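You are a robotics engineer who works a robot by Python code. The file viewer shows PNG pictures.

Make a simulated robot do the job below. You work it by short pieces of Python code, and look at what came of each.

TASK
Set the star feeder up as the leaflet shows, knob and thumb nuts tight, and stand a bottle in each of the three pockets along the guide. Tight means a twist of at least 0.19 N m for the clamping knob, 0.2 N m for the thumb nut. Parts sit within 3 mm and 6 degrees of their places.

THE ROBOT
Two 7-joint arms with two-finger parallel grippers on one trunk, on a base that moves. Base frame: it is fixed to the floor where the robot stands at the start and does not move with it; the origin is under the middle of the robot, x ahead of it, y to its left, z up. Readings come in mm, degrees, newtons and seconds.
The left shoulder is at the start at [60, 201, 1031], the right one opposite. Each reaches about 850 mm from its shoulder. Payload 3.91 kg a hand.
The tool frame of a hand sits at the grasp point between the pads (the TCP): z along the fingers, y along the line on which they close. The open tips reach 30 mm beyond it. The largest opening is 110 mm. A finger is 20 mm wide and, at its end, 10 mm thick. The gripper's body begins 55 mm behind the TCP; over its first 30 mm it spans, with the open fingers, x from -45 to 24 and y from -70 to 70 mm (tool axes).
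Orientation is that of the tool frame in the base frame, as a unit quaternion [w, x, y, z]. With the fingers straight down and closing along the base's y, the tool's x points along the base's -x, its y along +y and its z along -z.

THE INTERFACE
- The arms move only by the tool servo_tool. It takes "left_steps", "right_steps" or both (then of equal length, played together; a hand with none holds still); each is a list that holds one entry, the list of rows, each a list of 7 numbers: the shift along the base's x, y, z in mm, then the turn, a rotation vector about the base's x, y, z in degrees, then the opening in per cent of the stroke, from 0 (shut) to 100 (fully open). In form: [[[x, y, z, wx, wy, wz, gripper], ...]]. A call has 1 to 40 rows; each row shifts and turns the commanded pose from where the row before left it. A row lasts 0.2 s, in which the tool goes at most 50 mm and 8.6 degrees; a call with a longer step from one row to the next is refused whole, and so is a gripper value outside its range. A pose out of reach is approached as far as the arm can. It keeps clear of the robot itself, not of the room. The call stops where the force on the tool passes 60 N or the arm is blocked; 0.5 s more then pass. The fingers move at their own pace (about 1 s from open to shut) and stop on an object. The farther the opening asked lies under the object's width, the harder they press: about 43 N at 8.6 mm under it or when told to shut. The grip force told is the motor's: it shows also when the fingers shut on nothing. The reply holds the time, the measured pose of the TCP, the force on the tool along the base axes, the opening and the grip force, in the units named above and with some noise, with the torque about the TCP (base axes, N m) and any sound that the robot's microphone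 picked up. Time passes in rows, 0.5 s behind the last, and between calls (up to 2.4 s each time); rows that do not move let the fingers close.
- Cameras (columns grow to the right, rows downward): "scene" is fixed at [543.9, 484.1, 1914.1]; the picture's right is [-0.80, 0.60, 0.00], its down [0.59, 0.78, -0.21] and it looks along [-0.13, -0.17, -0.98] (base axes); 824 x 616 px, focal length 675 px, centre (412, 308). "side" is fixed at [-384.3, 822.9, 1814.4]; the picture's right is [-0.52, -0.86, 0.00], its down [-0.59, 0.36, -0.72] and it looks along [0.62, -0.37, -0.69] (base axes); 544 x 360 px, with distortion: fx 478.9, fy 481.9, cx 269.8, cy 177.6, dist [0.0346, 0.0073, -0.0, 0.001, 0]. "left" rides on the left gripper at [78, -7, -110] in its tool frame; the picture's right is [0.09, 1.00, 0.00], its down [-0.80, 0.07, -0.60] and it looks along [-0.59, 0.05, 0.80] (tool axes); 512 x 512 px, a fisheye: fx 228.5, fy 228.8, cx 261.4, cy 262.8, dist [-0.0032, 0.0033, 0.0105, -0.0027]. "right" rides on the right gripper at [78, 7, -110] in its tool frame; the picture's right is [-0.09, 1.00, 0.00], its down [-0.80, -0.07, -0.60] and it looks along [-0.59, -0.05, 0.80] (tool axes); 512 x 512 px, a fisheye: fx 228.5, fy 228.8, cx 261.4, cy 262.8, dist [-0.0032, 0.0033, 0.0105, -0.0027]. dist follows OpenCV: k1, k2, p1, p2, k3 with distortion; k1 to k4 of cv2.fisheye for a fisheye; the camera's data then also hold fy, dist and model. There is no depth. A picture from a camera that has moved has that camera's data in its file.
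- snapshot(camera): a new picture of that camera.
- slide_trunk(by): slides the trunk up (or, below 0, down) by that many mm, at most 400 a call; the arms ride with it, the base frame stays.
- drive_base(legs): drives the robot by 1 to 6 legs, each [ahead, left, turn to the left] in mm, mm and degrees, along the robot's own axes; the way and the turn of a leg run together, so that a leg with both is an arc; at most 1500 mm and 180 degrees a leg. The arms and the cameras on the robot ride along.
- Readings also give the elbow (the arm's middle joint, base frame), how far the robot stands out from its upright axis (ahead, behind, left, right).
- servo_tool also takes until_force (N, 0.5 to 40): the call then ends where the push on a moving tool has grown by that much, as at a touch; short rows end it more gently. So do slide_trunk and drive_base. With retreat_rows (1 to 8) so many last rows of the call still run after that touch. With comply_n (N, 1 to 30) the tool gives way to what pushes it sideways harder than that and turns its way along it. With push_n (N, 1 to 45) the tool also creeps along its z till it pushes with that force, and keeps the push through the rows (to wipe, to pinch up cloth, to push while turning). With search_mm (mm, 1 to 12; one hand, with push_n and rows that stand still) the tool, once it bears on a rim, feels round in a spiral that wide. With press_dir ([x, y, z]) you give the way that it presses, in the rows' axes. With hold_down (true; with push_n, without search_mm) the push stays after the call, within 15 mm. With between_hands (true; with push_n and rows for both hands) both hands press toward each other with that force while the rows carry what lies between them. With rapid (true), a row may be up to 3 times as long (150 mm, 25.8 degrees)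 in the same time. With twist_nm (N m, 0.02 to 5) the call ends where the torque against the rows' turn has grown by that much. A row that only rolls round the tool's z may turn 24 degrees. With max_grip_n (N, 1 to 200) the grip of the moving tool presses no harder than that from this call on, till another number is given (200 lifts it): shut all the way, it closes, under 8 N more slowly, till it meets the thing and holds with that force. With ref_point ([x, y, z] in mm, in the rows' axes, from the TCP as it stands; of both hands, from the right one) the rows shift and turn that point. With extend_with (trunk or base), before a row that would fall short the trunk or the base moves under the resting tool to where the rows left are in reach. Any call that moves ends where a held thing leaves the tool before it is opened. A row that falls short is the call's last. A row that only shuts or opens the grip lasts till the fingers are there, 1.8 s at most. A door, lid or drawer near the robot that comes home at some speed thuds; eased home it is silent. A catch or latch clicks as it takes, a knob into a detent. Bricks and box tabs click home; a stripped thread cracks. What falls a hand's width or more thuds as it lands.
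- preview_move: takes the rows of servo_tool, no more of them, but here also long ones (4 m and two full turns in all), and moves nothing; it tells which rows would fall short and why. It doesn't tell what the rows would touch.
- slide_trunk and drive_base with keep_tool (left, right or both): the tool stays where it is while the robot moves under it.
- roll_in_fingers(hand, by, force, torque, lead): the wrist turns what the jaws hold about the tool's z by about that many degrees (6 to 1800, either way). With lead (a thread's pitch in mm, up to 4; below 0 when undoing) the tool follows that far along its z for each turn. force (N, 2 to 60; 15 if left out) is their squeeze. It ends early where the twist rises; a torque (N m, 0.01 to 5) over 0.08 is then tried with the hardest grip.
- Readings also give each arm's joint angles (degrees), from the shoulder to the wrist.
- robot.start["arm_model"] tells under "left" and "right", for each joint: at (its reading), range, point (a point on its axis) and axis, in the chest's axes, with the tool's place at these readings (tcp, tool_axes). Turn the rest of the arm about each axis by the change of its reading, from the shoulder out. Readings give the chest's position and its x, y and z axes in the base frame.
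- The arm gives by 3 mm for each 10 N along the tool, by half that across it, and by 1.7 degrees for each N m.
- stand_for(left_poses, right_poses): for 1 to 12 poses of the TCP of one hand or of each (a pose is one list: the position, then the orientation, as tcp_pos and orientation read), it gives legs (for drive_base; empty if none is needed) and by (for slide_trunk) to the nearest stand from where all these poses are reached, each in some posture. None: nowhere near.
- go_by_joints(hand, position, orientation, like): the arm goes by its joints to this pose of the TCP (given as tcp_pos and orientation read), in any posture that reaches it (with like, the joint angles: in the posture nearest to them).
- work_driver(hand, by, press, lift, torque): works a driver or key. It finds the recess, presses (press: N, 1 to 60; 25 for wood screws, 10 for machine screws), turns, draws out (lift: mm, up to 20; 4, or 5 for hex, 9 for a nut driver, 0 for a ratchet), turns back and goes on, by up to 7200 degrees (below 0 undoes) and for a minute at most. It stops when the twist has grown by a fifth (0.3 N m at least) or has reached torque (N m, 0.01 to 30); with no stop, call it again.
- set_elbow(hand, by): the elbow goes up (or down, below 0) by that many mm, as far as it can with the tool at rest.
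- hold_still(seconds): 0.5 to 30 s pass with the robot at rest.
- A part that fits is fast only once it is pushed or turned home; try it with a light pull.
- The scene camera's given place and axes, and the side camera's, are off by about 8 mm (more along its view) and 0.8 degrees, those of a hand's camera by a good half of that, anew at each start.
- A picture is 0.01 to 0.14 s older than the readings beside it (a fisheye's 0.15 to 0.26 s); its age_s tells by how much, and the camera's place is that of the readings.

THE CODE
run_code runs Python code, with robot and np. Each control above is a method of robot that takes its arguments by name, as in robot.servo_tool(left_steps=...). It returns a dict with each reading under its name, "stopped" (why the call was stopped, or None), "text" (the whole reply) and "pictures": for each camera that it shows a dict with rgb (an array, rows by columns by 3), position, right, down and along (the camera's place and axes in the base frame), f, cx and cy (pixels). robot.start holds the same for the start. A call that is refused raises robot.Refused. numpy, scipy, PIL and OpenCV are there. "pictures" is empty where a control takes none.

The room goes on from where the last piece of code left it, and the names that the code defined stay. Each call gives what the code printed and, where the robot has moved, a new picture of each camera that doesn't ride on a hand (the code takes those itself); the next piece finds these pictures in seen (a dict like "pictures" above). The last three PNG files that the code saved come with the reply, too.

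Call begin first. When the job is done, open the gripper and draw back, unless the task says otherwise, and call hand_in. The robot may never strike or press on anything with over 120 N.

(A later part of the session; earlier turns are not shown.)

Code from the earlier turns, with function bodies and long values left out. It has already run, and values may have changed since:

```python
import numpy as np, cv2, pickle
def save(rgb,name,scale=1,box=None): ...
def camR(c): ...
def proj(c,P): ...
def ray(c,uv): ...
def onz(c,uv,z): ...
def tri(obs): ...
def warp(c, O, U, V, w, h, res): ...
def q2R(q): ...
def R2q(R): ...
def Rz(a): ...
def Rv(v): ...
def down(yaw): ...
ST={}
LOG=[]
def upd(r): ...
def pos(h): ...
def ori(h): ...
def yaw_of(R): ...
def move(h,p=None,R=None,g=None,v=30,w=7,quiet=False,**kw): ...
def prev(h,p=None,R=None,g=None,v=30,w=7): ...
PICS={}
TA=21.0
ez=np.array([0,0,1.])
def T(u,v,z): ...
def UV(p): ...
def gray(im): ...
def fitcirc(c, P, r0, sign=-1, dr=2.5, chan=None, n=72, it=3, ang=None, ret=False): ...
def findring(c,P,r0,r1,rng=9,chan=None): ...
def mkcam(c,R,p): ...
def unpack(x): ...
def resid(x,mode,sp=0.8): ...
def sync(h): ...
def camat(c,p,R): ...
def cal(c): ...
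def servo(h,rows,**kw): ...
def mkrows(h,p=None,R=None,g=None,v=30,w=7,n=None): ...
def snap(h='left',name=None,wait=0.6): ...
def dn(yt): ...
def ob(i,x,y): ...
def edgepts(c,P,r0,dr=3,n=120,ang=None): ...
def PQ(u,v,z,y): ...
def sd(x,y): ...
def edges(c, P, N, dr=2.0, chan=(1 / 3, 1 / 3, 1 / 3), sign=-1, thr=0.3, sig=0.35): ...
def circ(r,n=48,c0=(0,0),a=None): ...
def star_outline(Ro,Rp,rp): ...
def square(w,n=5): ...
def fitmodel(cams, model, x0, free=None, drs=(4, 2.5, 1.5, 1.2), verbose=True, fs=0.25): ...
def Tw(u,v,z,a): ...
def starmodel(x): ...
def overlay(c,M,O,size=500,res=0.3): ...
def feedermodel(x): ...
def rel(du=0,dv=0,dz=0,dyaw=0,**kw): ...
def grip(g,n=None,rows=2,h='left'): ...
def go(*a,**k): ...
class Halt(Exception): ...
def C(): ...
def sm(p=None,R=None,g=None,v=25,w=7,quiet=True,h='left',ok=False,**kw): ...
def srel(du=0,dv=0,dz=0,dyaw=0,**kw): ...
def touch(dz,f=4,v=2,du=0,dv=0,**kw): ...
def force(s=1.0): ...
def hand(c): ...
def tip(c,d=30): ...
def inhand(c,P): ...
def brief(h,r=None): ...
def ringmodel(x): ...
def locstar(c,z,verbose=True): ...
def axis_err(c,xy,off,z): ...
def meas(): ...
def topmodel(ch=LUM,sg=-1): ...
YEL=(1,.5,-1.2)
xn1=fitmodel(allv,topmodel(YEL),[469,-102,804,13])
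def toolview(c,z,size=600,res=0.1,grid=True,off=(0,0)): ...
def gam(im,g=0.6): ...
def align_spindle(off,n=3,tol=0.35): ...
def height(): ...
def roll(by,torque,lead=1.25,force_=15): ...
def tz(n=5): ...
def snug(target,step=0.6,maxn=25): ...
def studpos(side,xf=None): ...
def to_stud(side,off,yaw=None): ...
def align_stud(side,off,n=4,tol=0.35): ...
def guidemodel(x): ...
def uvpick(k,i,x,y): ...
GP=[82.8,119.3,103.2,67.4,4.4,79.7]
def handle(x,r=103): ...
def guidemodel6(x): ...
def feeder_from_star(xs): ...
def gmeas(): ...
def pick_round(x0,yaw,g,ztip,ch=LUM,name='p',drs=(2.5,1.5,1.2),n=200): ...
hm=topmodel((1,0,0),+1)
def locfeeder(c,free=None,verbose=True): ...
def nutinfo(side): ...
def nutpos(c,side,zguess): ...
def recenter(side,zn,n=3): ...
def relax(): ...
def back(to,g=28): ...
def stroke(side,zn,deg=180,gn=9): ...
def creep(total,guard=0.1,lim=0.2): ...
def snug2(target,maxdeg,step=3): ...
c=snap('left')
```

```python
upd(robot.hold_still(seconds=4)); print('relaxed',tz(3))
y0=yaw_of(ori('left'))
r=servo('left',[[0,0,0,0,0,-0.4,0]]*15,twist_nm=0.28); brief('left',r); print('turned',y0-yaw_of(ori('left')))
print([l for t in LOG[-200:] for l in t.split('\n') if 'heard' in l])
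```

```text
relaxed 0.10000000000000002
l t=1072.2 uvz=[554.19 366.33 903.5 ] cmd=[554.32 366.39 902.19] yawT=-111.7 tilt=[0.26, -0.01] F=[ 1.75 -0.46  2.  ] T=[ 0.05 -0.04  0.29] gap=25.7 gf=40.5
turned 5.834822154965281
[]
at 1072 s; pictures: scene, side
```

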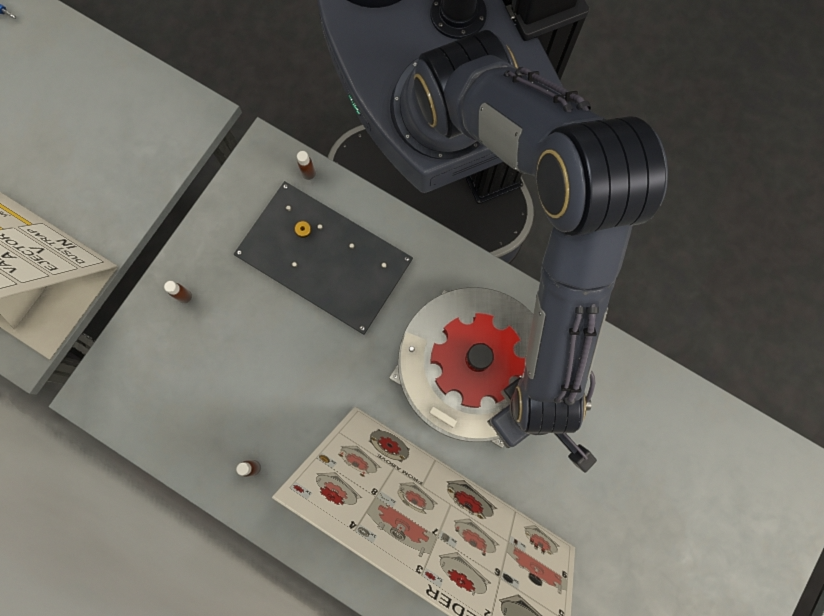

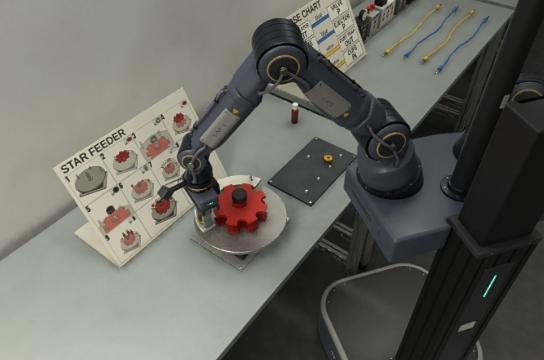

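```python
for gn in (20,30,200):
    r=servo('left',[[0,0,0,0,0,0,0]]*4,max_grip_n=gn); out=[]
    for k in range(3):
        r=servo('left',[[0,0,0,0,0,-0.4,0]]*5); out.append(r['left_ft_torque'][2])
    dec=[upd(robot.hold_still(seconds=0.5))['left_ft_torque'][2] for i in range(8)]
    print(gn,ST['left_grip_force'],ST['left_finger_gap'],out,dec,round(yaw_of(ori('left'))-TA,1),ST['left_joint angles'][6])
```

```text
20 22.5 26.0 [0.16, 0.11, 0.07] [0.05, 0.06, 0.03, 0.01, -0.02, 0.0, 0.01, -0.02] -118.2 -149.3
30 25.4 26.2 [0.08, 0.12, 0.14] [0.1, 0.09, 0.09, 0.01, 0.08, 0.08, 0.09, 0.1] -123.8 -154.0
200 41.7 25.2 [0.22, 0.23, 0.32] [0.17, 0.08, 0.16, 0.1, 0.12, 0.1, 0.08, 0.06] -130.0 -159.6
at 1098 s; pictures: scene, side
```

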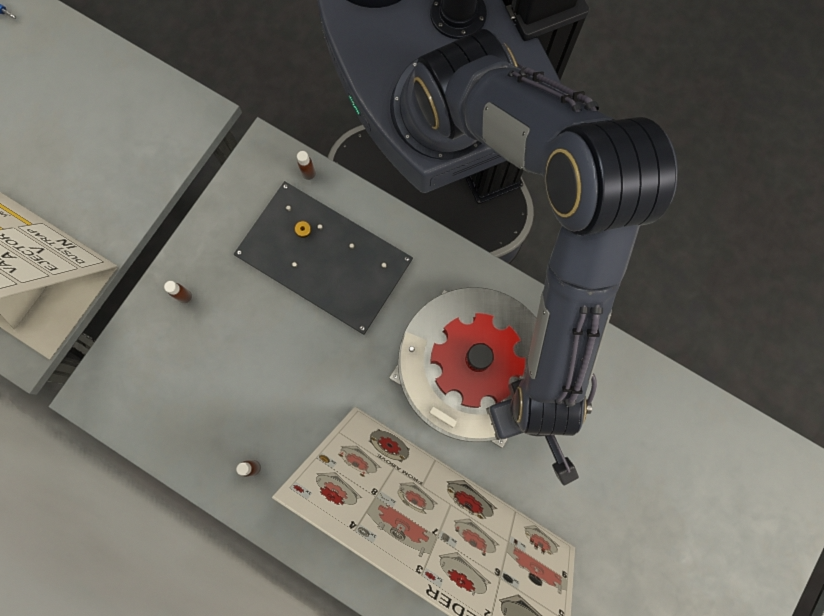

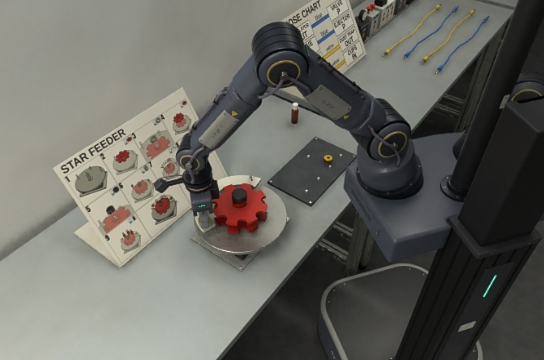

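```python
grip(29,rows=3); srel(0,0,22,v=8); sm(None,dn(-30),w=8); sm(T(553,365.5,925),dn(68),w=8)
c=snap('left','nLdone'); print(nutpos(c,'L',884)); xs=locstar(c,886); xg2=fitmodel([c],guidemodel,[514.6,270,869,0.6]+GP,free=[0,1,2,3]); save(c['rgb'],'b.png',2)
srel(0,0,45,v=15); sm(T(560,80,968),dn(-20),g=36); sm(T(490,-90,930),dn(-47))
offN=pick_round(xn1,-47,36,792,ch=YEL,name='n1held')
c=PICS['n1held']; x=fitmodel([c],hm,list(tip(c,offN[2]-0.15))+[4.1],free=[0,1,3],drs=(2,1.5,1.2)); off=inhand(c,x[:3]); print(off)
```

```text
l t=1098.9 uvz=[552.52 367.83 903.5 ] cmd=[554.32 366.39 902.19] yawT=-130.0 tilt=[-0.08, -0.14] F=[-0.49  0.4  -0.4 ] T=[-0.02  0.01 -0.02] gap=31.5 gf=0.1
(array([552.73, 365.67, 884.23]), np.float64(0.22509204387858972), np.float64(883.8465056052639))
fit [514.96 269.78 886.33   0.39  11.9   71.35  69.1   13.3   16.3   20.  ] n 91 med 0.17
fit [512.07 269.79 872.47  -1.24  82.8  119.3  103.2   67.4    4.4   79.7 ] n 27 med 0.21
fit [ 468.61 -103.2   802.69   13.07] n 48 med 0.14
(array([ 466.82, -104.62,  843.94]), -46.51, array([-0.16,  0.18])) [1.88 1.33] [-15.3, 48.6, -18.0, 128.7, -51.7, 8.6, 42.6]
l t=1122.7 uvz=[ 468.93 -103.85  831.  ] cmd=[ 470.41 -102.57  831.53] yawT=-46.5 tilt=[-0.22, 0.29] F=[-0.52 -0.23  0.5 ] T=[ 0.01 -0.01 -0.01] gap=39.4 gf=0.1
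fit [ 469.12 -103.43  802.69   13.12] n 48 med 0.09
(array([ 468.75, -103.35,  831.75]), -46.56, array([-0.17,  0.25])) [ 0.47 -0.21] [-16.0, 51.9, -20.2, 127.8, -52.1, 5.5, 43.2]
l t=1124.8 uvz=[ 469.5  -103.75  822.1 ] cmd=[ 470.74 -102.72  821.78] yawT=-46.5 tilt=[-0.22, 0.29] F=[-0.22 -0.02 -0.5 ] T=[ 0.    0.04 -0.02] gap=39.4 gf=0.1
fit [ 469.33 -103.48  802.69   13.06] n 48 med 0.1
(array([ 468.88, -104.07,  821.81]), -46.54, array([-0.14,  0.25])) [0.53 0.46]
l t=1127.2 uvz=[ 469.58 -103.56  822.2 ] cmd=[ 470.74 -102.72  821.78] yawT=-46.5 tilt=[0.03, -0.16] F=[-0.44 -0.58  0.3 ] T=[-0.03  0.   -0.03] gap=25.7 gf=43.1
  mean F [ 0.15  0.21 -0.53] T [-0.    0.02  0.  ] z 850.0 gap 25.7
fit [ 469.14 -104.49  830.35   12.96] n 48 med 0.12
top in hand [-0.56  0.36 19.59]
fit [ 469.05 -104.54  830.5     4.13] n 48 med 0.04
[-0.54  0.27 19.44]
at 1131 s; pictures: scene, side, b.png, a.png
```

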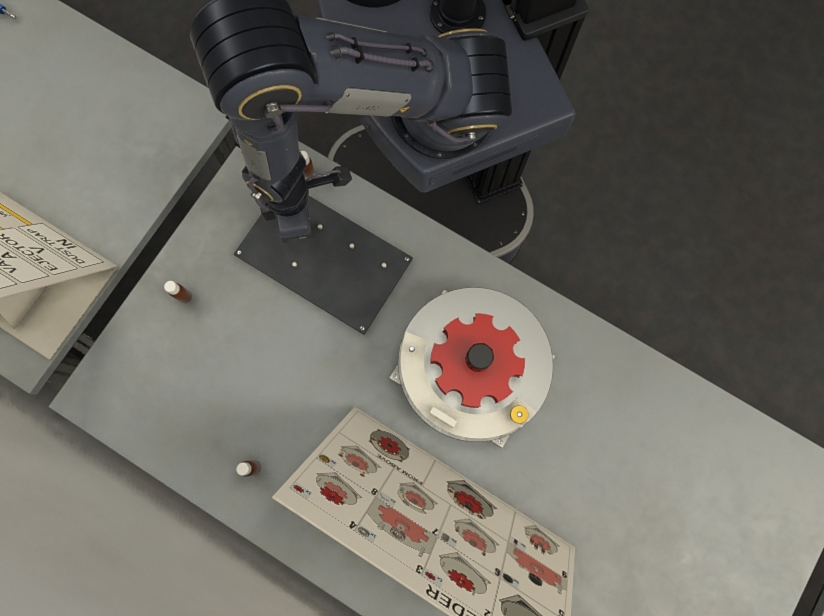

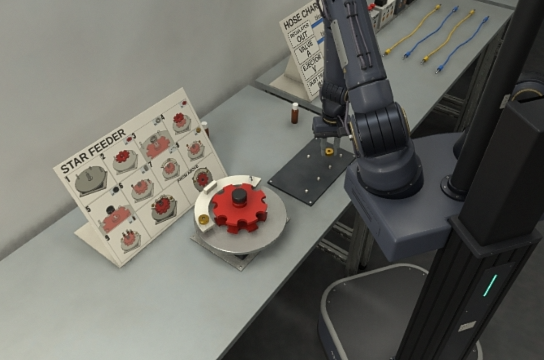

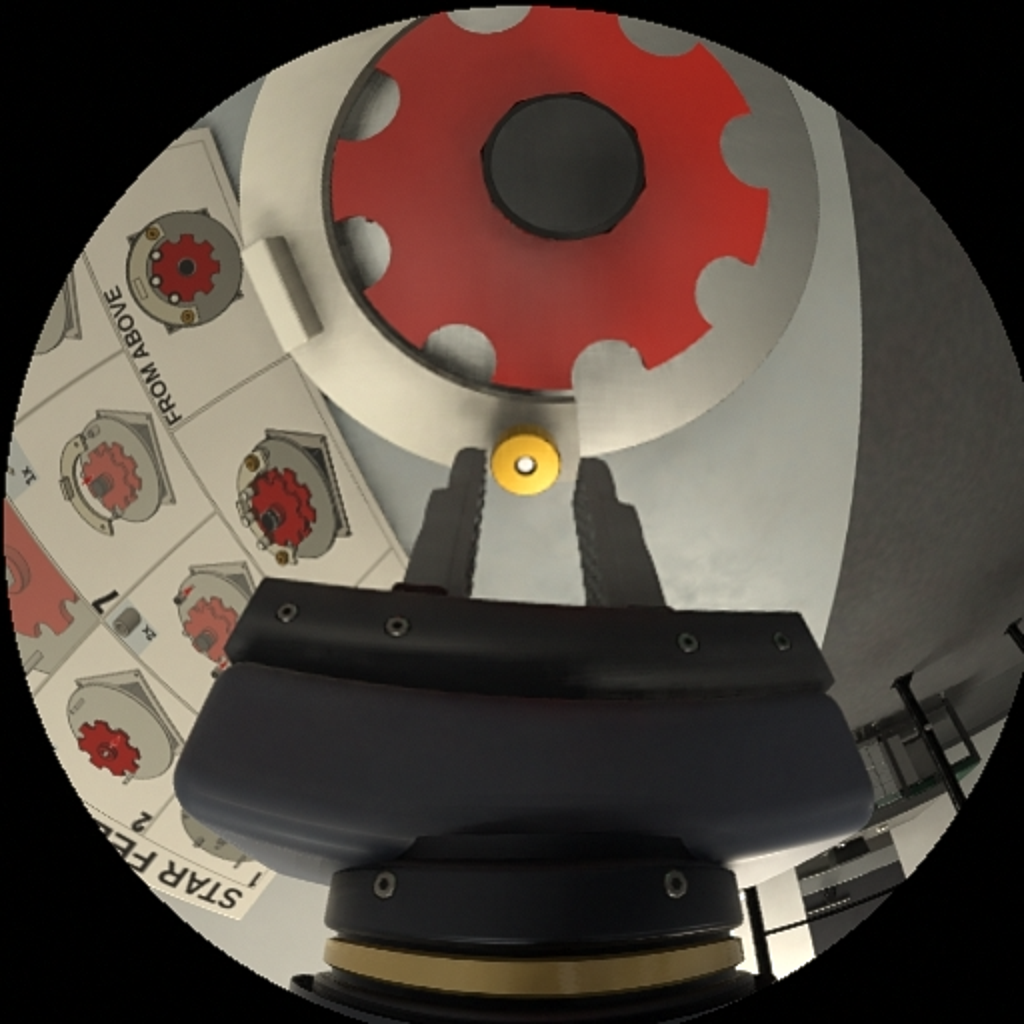

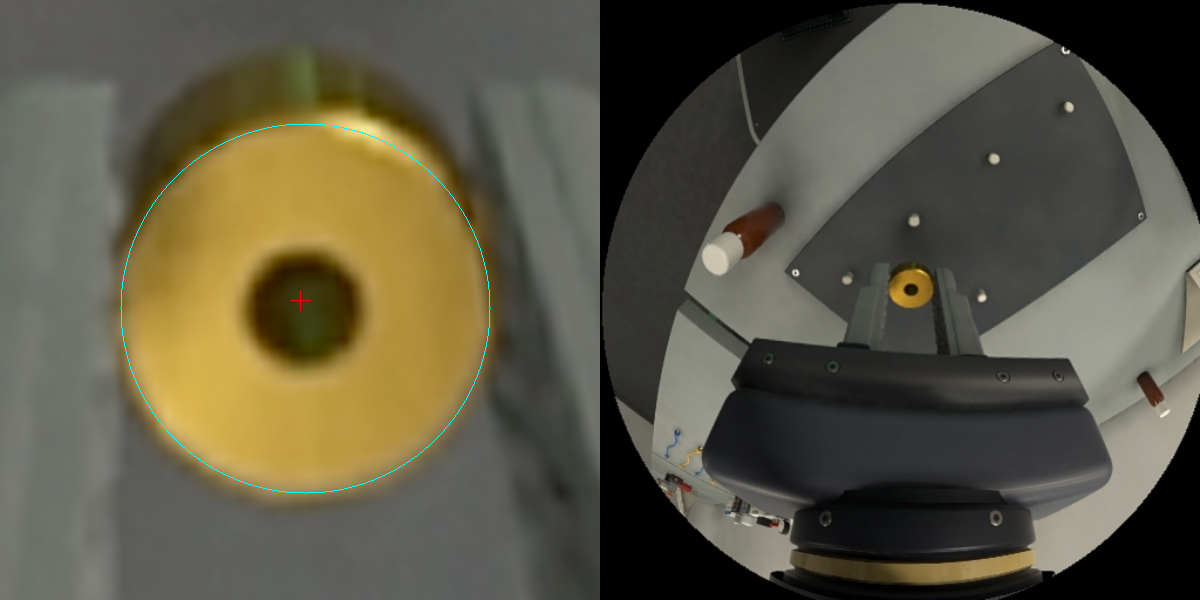

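```python
NOFF=[-0.4,0.2,33.3]
c,gap=to_stud('R',NOFF)
r=touch(-16,f=3,v=0.7); force()
c=snap('left'); print(hand(c),ST['left_joint angles']); save(c['rgb'],'b.png',2)
if pos('left')[2]<912:
    r=servo('left',[[0,0,0,0,0,-10,0]]*9,push_n=4,twist_nm=0.12); brief('left',r); print(ST['left_joint angles'])
```

```text
xf [514.9  268.64 840.15] (array([552.88, 174.71, 924.35]), -66.52, array([ 0.02, -0.16])) err [ 2.23 -0.55] gap 6.9
xf [514.46 269.36 840.53] (array([554.74, 174.56, 924.36]), -66.53, array([ 0.01, -0.18])) err [-0.06  0.33] gap 6.5
l t=1142.2 uvz=[555.43 174.22 922.4 ] cmd=[557.05 174.67 920.27] yawT=-66.5 tilt=[0.0, -0.16] F=[-0.75 -0.57 -0.9 ] T=[-0.01 -0.01  0.01] gap=25.7 gf=42.8
xf [514.07 269.59 840.73] (array([555.02, 174.58, 921.98]), -66.49, array([ 0.02, -0.12])) err [-0.74  0.5 ] gap 3.9
xf [514.09 269.58 840.7 ] (array([555.02, 174.58, 921.98]), -66.49, array([ 0.02, -0.12])) err [-0.72  0.49] gap 4.0
xf [514.09 269.6  840.74] (array([555.02, 174.58, 921.98]), -66.49, array([ 0.01, -0.12])) err [-0.72  0.52] gap 3.9
xf [513.64 268.26 840.67] (array([553.64, 174.23, 921.78]), -66.51, array([-0.06, -0.16])) err [ 0.24 -0.46] gap 3.8
xf [513.64 268.27 840.66] (array([553.64, 174.23, 921.78]), -66.51, array([-0.06, -0.16])) err [ 0.24 -0.44] gap 3.8
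l t=1150.3 uvz=[555.19 173.89 912.  ] cmd=[555.19 173.89 912.  ] yawT=-66.5 tilt=[0.0, -0.16] F=[ 0.5  -0.09 -0.1 ] T=[-0.01  0.    0.  ] gap=25.7 gf=42.6 | stopped in row 15 (left hand): the force on the tool changed by as much as was asked; the commanded pose now lies on the row's line, as far along as the tool got
  mean F [ 0.5  -0.24 -0.34] T [ 0.02 -0.05  0.01] z 911.6 gap 25.7
(array([554.28, 174.  , 911.9 ]), -66.51, array([ 0.05, -0.13])) [54.5, 18.5, 1.7, 122.3, -29.3, 25.8, -59.8]
l t=1154.3 uvz=[556.39 174.5  909.2 ] cmd=[556.39 174.5  909.2 ] yawT=-156.8 tilt=[0.23, 0.0] F=[2.48 0.33 5.3 ] T=[ 0.09 -0.12  0.  ] gap=25.7 gf=43.2
[70.8, 20.2, 20.7, 122.1, -42.3, 28.9, -138.7]
at 1154 s; pictures: scene, side, b.png
```

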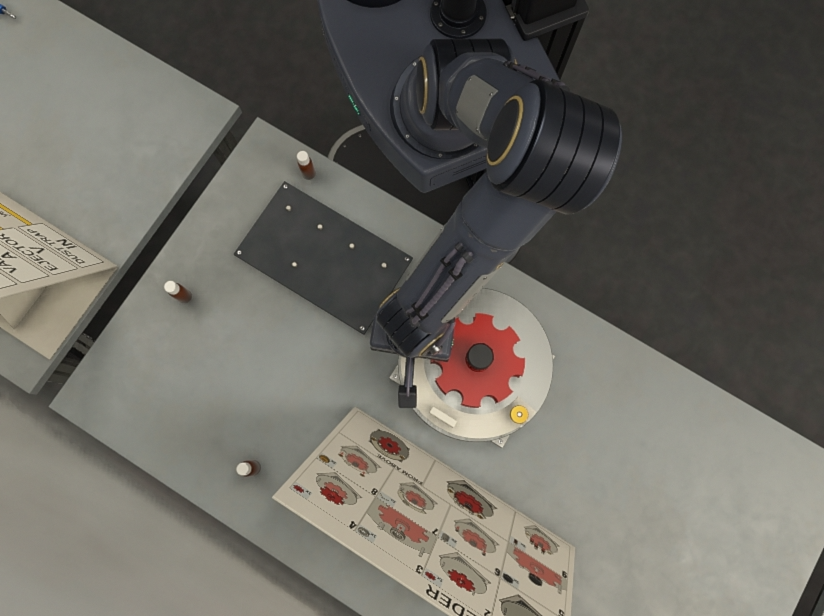

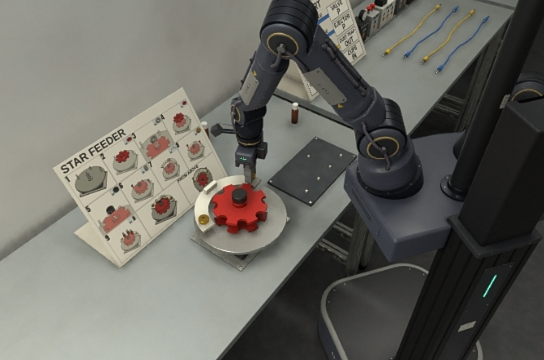

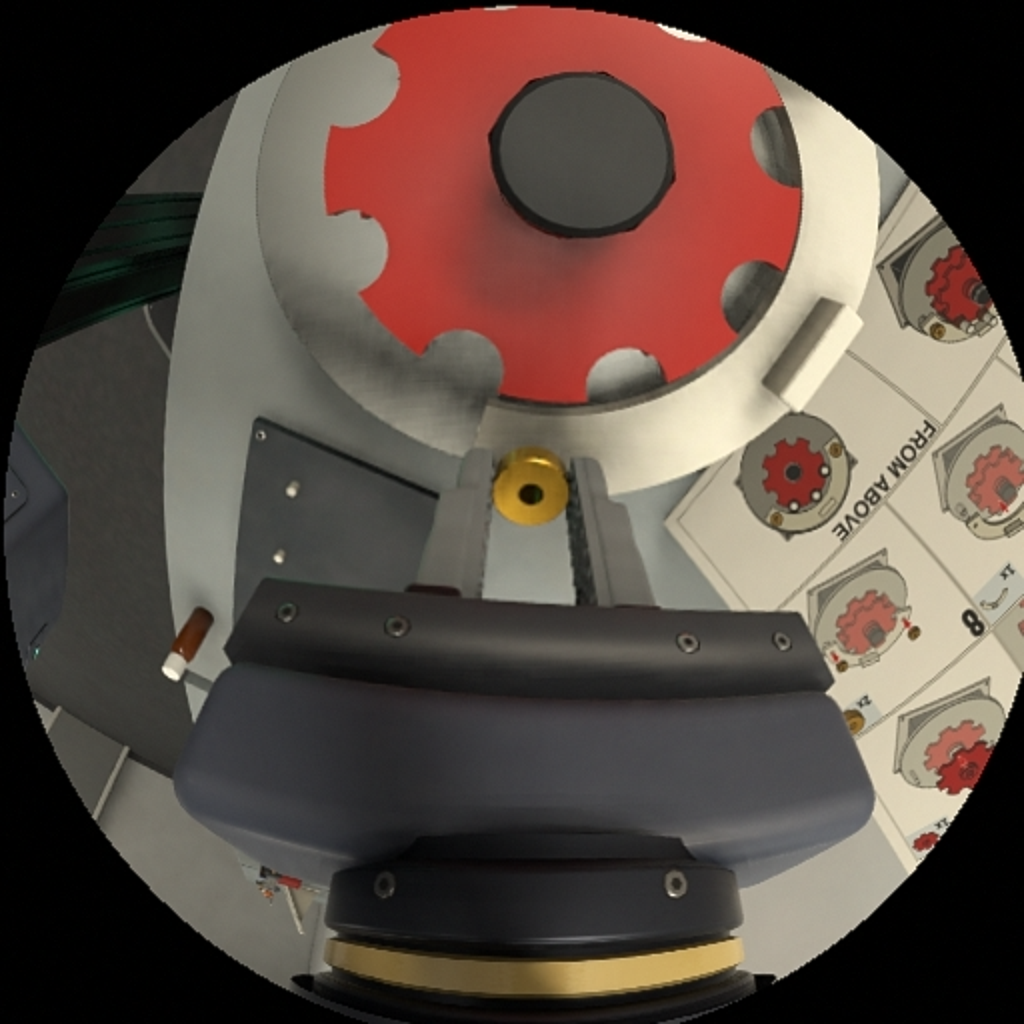

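```python
relax(); servo('left',[[0,0,0,0,0,0,28]]*3); back(-7)
zn=889.3
for k in range(14):
    r,turned=stroke('R',zn,deg=150); zn-=1.25*turned/360
    if r['stopped']: break
    relax(); servo('left',[[0,0,0,0,0,0,28]]*3); back(-7)
print(zn); brief('left',r)
c=snap('left'); save(c['rgb'],'a.png',2)
```

```text
nut top seen 890.6 (expected 889.3) err [ 0.08 -0.17] 0.7
turned 150 z 908.7 F [2.0, 1.0, 4.6] Tz 0.01 gap 26.5 10.4 None False
  nut top seen 890.4 (expected 888.8) err [-0.26  0.05] 0.7
turned 150 z 907.4 F [2.1, 1.1, 0.9] Tz 0.01 gap 26.4 9.0 None False
  nut top seen 889.8 (expected 888.3) err [-0.29 -0.26] 0.5
turned 150 z 906.9 F [2.8, 3.2, 4.4] Tz 0.05 gap 26.6 9.4 None False
  nut top seen 889.1 (expected 887.7) err [-0.17  0.36] 0.7
turned 150 z 905.2 F [2.5, 3.1, 0.8] Tz 0.05 gap 26.5 7.8 None False
  nut top seen 888.3 (expected 887.2) err [ 0.15 -0.4 ] 0.7
turned 150 z 906.9 F [2.5, 2.2, 4.3] Tz 0.03 gap 26.5 10.4 None False
  nut top seen 888.0 (expected 886.7) err [-0.09 -0.1 ] 0.7
turned 150 z 904.5 F [2.1, 0.3, 2.8] Tz 0.06 gap 26.7 7.7 None False
  nut top seen 887.8 (expected 886.2) err [-0.11 -0.22] 0.3
turned 150 z 905.7 F [2.1, 1.7, 1.5] Tz 0.02 gap 26.3 9.4 None False
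  nut top seen 887.5 (expected 885.6) err [-0.31 -0.11] 0.7
turned 150 z 905.8 F [2.7, 2.2, 0.7] Tz 0.01 gap 26.6 8.4 None False
  nut top seen 886.4 (expected 885.1) err [ 0.17 -0.34] 0.4
turned 150 z 904.6 F [1.8, 0.1, 0.5] Tz 0.08 gap 26.6 8.0 None False
  nut top seen 885.7 (expected 884.6) err [-0.37  0.64] 0.0
turned 150 z 901.4 F [1.7, -0.6, 0.9] Tz 0.09 gap 26.8 9.3 None False
l t=1293.6 uvz=[554.39 174.3  900.2 ] cmd=[554.39 174.3  900.2 ] yawT=-147.9 tilt=[-0.22, -0.14] F=[ 1.39  0.   -0.6 ] T=[0.02 0.02 0.03] gap=30.5 gf=0.0 | stopped in row 3 (left hand): the force on the tool changed by as much as was asked; the commanded pose now lies on the row's line, as far along as the tool got
Traceback (most recent call last):
  File "code68", line 7, in <module>
    relax(); servo('left',[[0,0,0,0,0,0,28]]*3); back(-7)
                                                 ~~~~^^^^
  File "code58", line 19, in back
    if r['stopped']: brief('left',r); raise Halt(r['stopped'])
                                      ^^^^^^^^^^^^^^^^^^^^^^^^
Halt: stopped in row 3 (left hand): the force on the tool changed by as much as was asked; the commanded pose now lies on the row's line, as far along as the tool got
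at 1294 s; pictures: scene, side
```

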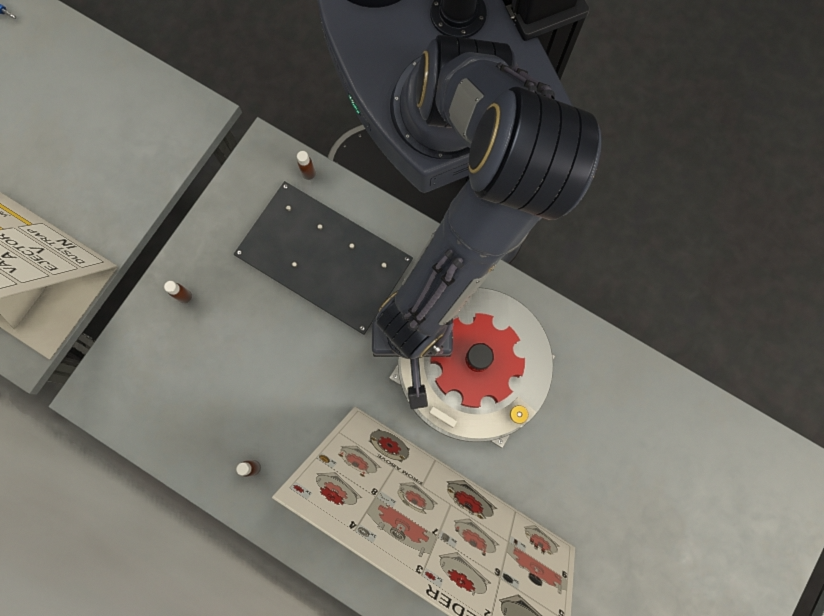

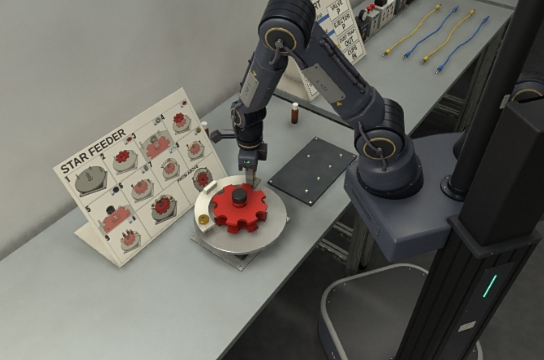

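```python
srel(0,0,4,v=2); back(-7)
c,zt=recenter('R',883.8); save(c['rgb'],'a.png',2); print(hand(c))
grip(0,200,rows=3)
def tighten(maxdeg,chunk=10):
    done=0
    while done<maxdeg:
        r=servo('left',[[0,0,0,0,0,-1.0,0]]*chunk,twist_nm=0.36); done+=chunk
        print(round(yaw_of(ori('left'))-TA,1),r['left_ft_torque'][2],UV(np.array(ST['left_contact_force'])),pos('left')[2],ST['left_finger_gap'],r['stopped'] or '','heard' in r['text'] or '')
        if r['stopped'] or 'heard' in r['text']: break
    return r
r=tighten(140)
```

```text
nut top seen 885.3 (expected 883.8) err [-0.04 -0.39] -0.1
(array([553.76, 174.55, 904.44]), -7.04, array([ 0.13, -0.16]))
l t=1301.6 uvz=[554.51 174.9  903.3 ] cmd=[554.83 173.96 904.39] yawT=-7.1 tilt=[0.08, -0.14] F=[-0.21  0.29  0.4 ] T=[-0.02 -0.    0.02] gap=26.1 gf=42.5
-16.9 -0.02 [-1.14  1.51 -0.3 ] 903.2 26.1  
-26.7 0.18 [0.06 2.12 0.2 ] 903.2 26.1  
-36.4 0.2 [-0.59  2.37 -0.2 ] 903.2 26.1  
-46.5 0.17 [0.85 2.78 1.8 ] 903.2 26.1  
-56.4 0.21 [-0.83 -0.22 -0.2 ] 903.9 26.1  
-66.3 0.25 [-2.09  3.48 -0.4 ] 904.0 26.1  
-76.4 0.2 [ 0.67  1.46 -0.2 ] 904.0 25.8  
-86.0 0.28 [3.29 0.77 0.7 ] 904.0 25.7  
-96.3 0.28 [3.32 0.01 0.2 ] 904.0 25.7  
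-106.1 0.34 [3.98 1.15 0.1 ] 904.1 25.8  
-116.4 0.27 [ 5.24 -0.3  -0.8 ] 904.1 25.7  
-126.4 0.2 [ 2.38  0.05 -0.2 ] 904.2 25.7  
-136.6 0.18 [-0.16 -1.54 -0.1 ] 904.3 25.7  
-146.3 0.3 [ 2.61 -1.86  0.1 ] 904.5 25.8
at 1334 s; pictures: scene, side, a.png
```

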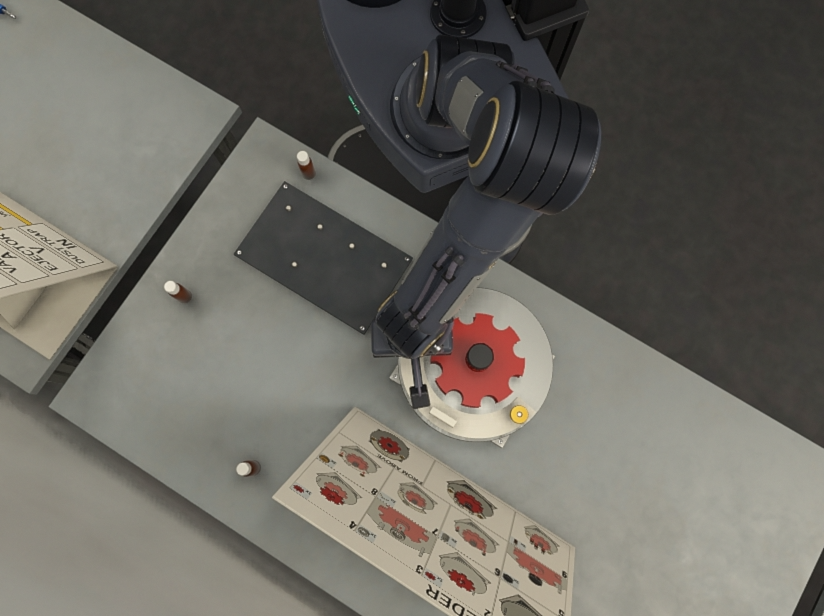

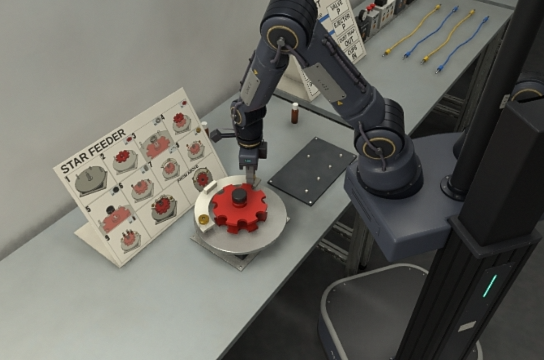

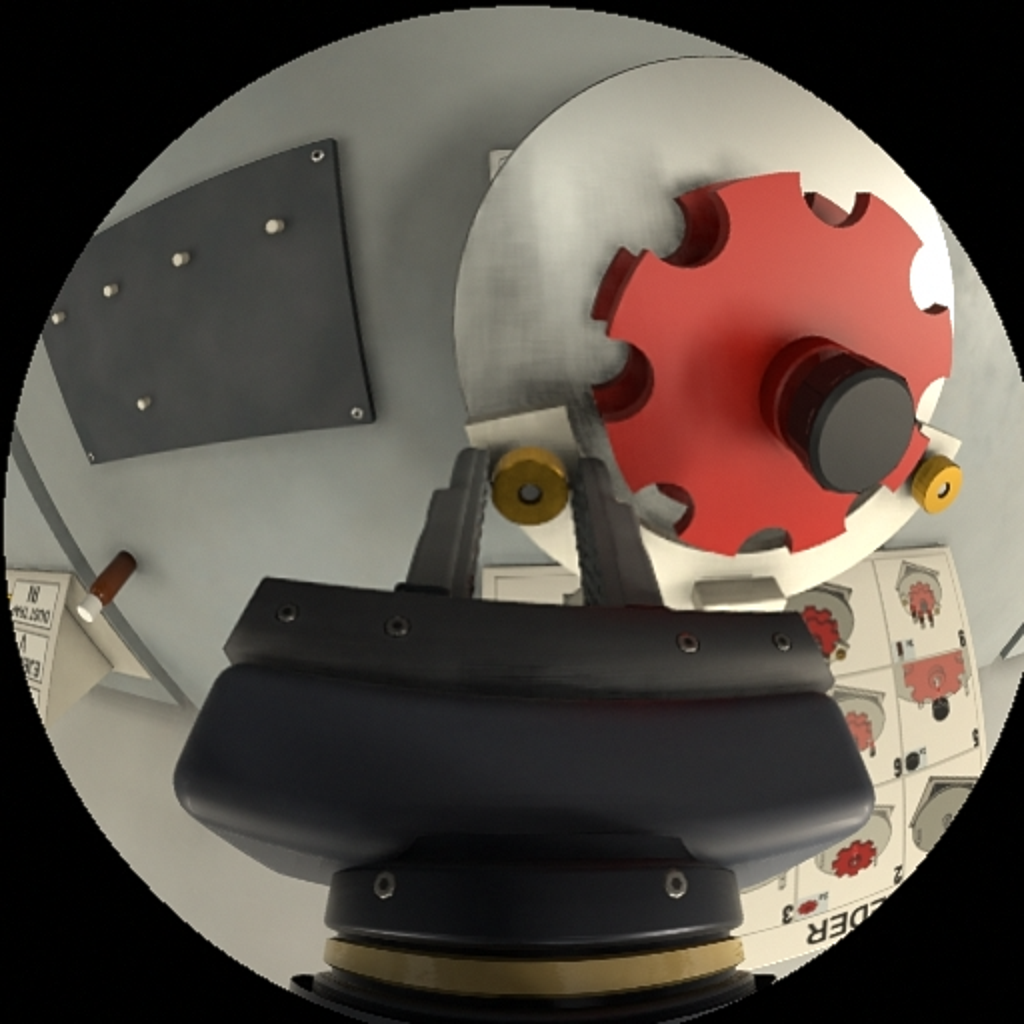

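```python
relax(); servo('left',[[0,0,0,0,0,0,28]]*3); srel(0,0,1.5,v=2); back(-60)
c,zt=recenter('R',883.3); print(hand(c))
grip(0,200,rows=3)
for k in range(8):
    r=servo('left',[[0,0,0,0,0,-0.5,0]]*(2 if k<4 else 6)); print(round(yaw_of(ori('left'))-TA,1),r['left_ft_torque'][2],UV(np.array(ST['left_contact_force'])),'heard' in r['text'])
print(tz(3))
grip(29,rows=3); srel(0,0,22,v=8)
c=snap('left','nRdone'); print(nutpos(c,'R',884)); save(c['rgb'],'a.png',2)
```

```text
nut top seen 884.8 (expected 883.3) err [-0.54  0.21] -0.4
(array([555.55, 173.89, 903.91]), -59.77, array([-0.14, -0.48]))
l t=1342.8 uvz=[555.83 174.71 903.4 ] cmd=[555.69 174.11 904.63] yawT=-59.8 tilt=[-0.12, -0.5] F=[ 1.21 -1.86  0.2 ] T=[-0.04 -0.    0.  ] gap=26.0 gf=42.9
-60.3 0.3 [-0.13 -3.7   1.1 ] False
-61.3 0.12 [ 0.   -4.18  0.7 ] False
-62.0 0.36 [-1.1  -1.19 -0.4 ] False
-63.2 0.35 [-2.19 -0.12  0.2 ] False
-66.4 0.37 [-1.5  -0.28  0.7 ] False
-69.2 0.31 [-1.06 -2.48  0.2 ] False
-72.1 0.27 [-1.6 -1.1  0. ] False
-75.4 0.21 [-0.52 -2.48 -1.5 ] False
0.11
l t=1353.3 uvz=[557.04 174.25 903.2 ] cmd=[555.69 174.11 904.63] yawT=-76.0 tilt=[-0.34, -0.3] F=[0.11 0.28 0.3 ] T=[-0.01 -0.04  0.03] gap=31.9 gf=0.0
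(array([555.18, 174.05, 883.26]), np.float64(-0.7374745566423826), np.float64(884.524621610117))
at 1355 s; pictures: scene, side, a.png
```

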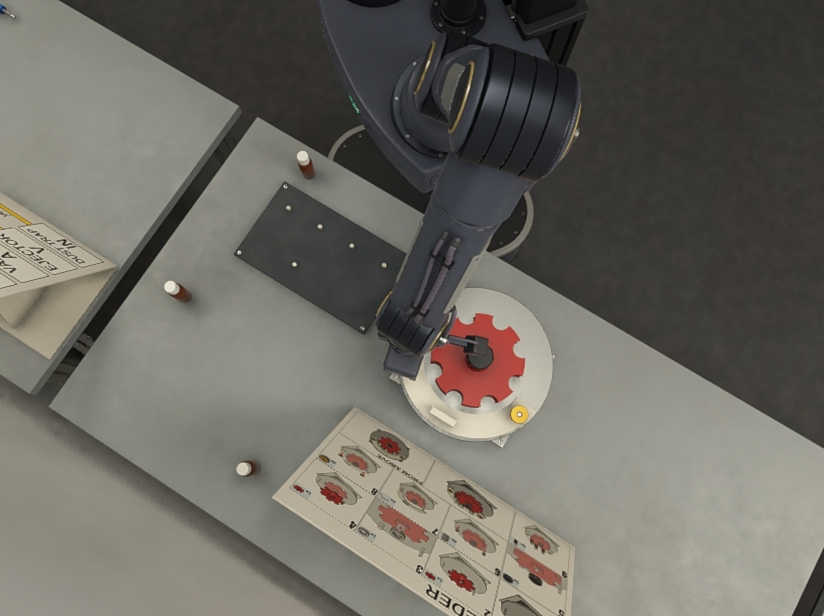

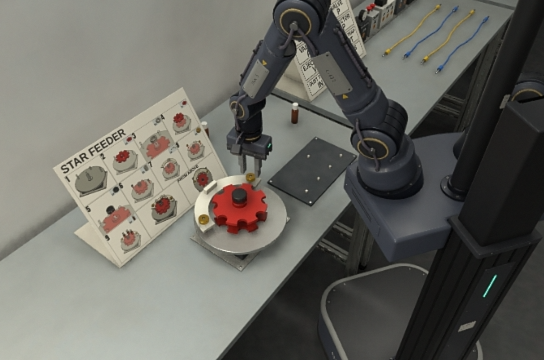

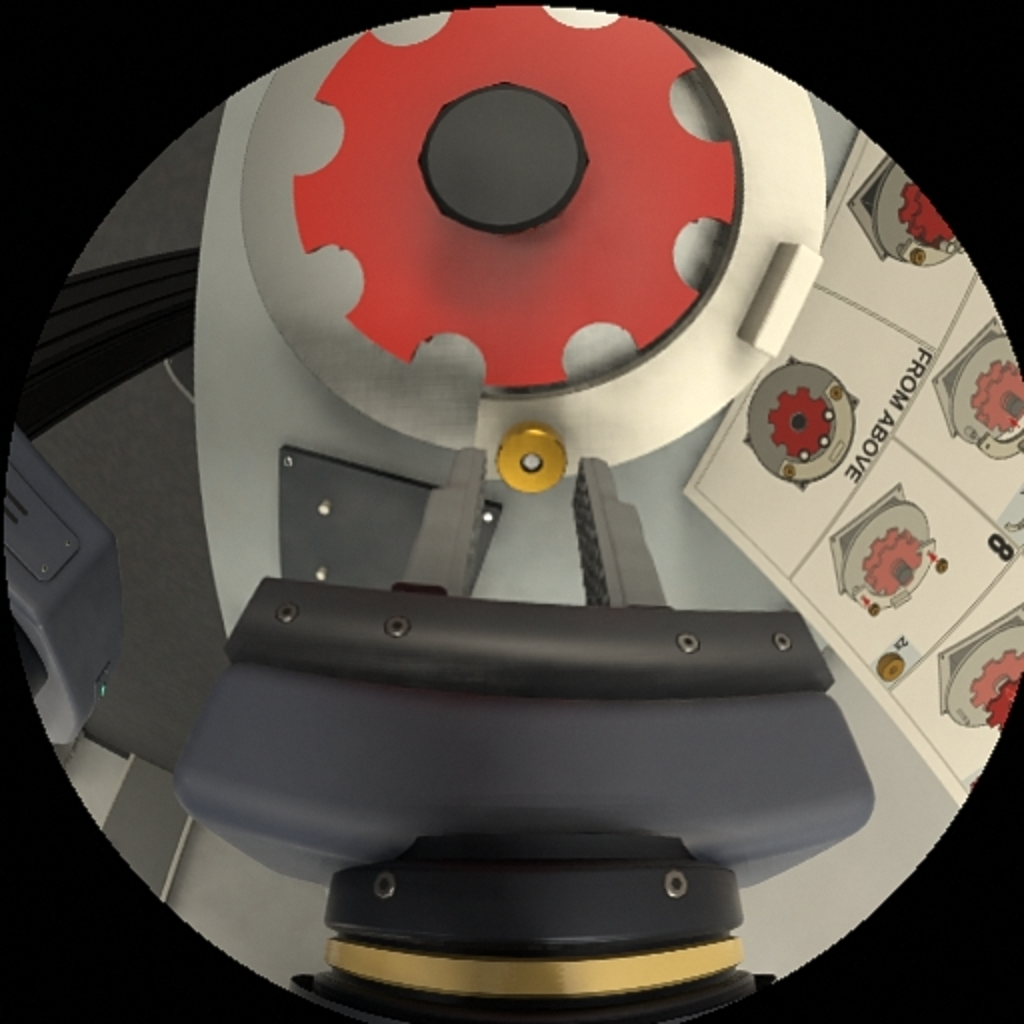

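```python
srel(0,0,45,v=15); sm(T(700,20,965),dn(-20),g=40); sm(T(800,20,960),dn(-20))
c=snap('left','b3a'); print(ST['left_joint angles'])
capm=topmodel((0,.3,.7),-1)
def capguess(ks,uv0):
    return fitmodel([PICS[k] for k in ks],capm,uv0,drs=(6,4,2.5,1.5,1.2))
def pk(k,x,y,s=1): return (PICS[k],(x/s,y/s))
P3,e=tri([pk('a1',1162-614,205,1.2),pk('a3',543,636-396,1.2),pk('a5',1750-1229,747-396,1.2),pk('t7',19,884-660)]); print(UV(P3),e)
P2,e=tri([pk('a0',110,203,1.2),pk('a3',172,562-396,1.2),pk('a5',1473-1229,484-396,1.2),pk('a2',1281-1229,250,1.2),pk('touch',170,683,2)]); print(UV(P2),e)
P1,e=tri([pk('k2',1396-1280,315,1.25),pk('k5',(790-700)*512/700,340*512/700),pk('n1held',(716-600)*512/600,260*512/600),pk('t8',890-512,739-660)]); print(UV(P1),e)
ims=[]
for k,P in [('touch',P2),('a1',P3),('a0',P2),('n1held',P1),('k5',P1),('b3a',P3)]:
    c=PICS[k]; Q=P.copy(); Q[2]=825; n=c['position']-Q; n[2]=0; n/=np.linalg.norm(n)
    im=warp(c,Q,np.cross(ez,n),-ez,300,750,0.2).copy()
    for z in range(760,900,10): y=int(375-(z-825)/.2); cv2.line(im,(0,y),(25,y),(255,0,0),1); cv2.putText(im,str(z),(27,y+4),0,0.4,(255,0,0))
    for d in(-62,62): cv2.line(im,(150+d,0),(150+d,750),(0,255,255),1)
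    ims.append(im)
save(np.hstack(ims),'a.png'); save(PICS['b3a']['rgb'],'b.png',2)
```

```text
[24.6, 45.0, -4.3, 65.8, -16.4, 61.2, -5.7]
[848.46  52.49 852.51] [2.3, 0.3, 1.0, 2.0]
[ 676.01 -213.68  851.24] [1.1, 0.4, 1.9, 0.9, 1.0]
[ 374.57 -158.28  853.59] [1.8, 2.4, 1.3, 2.8]
at 1363 s; pictures: scene, side, a.png, b.png
```

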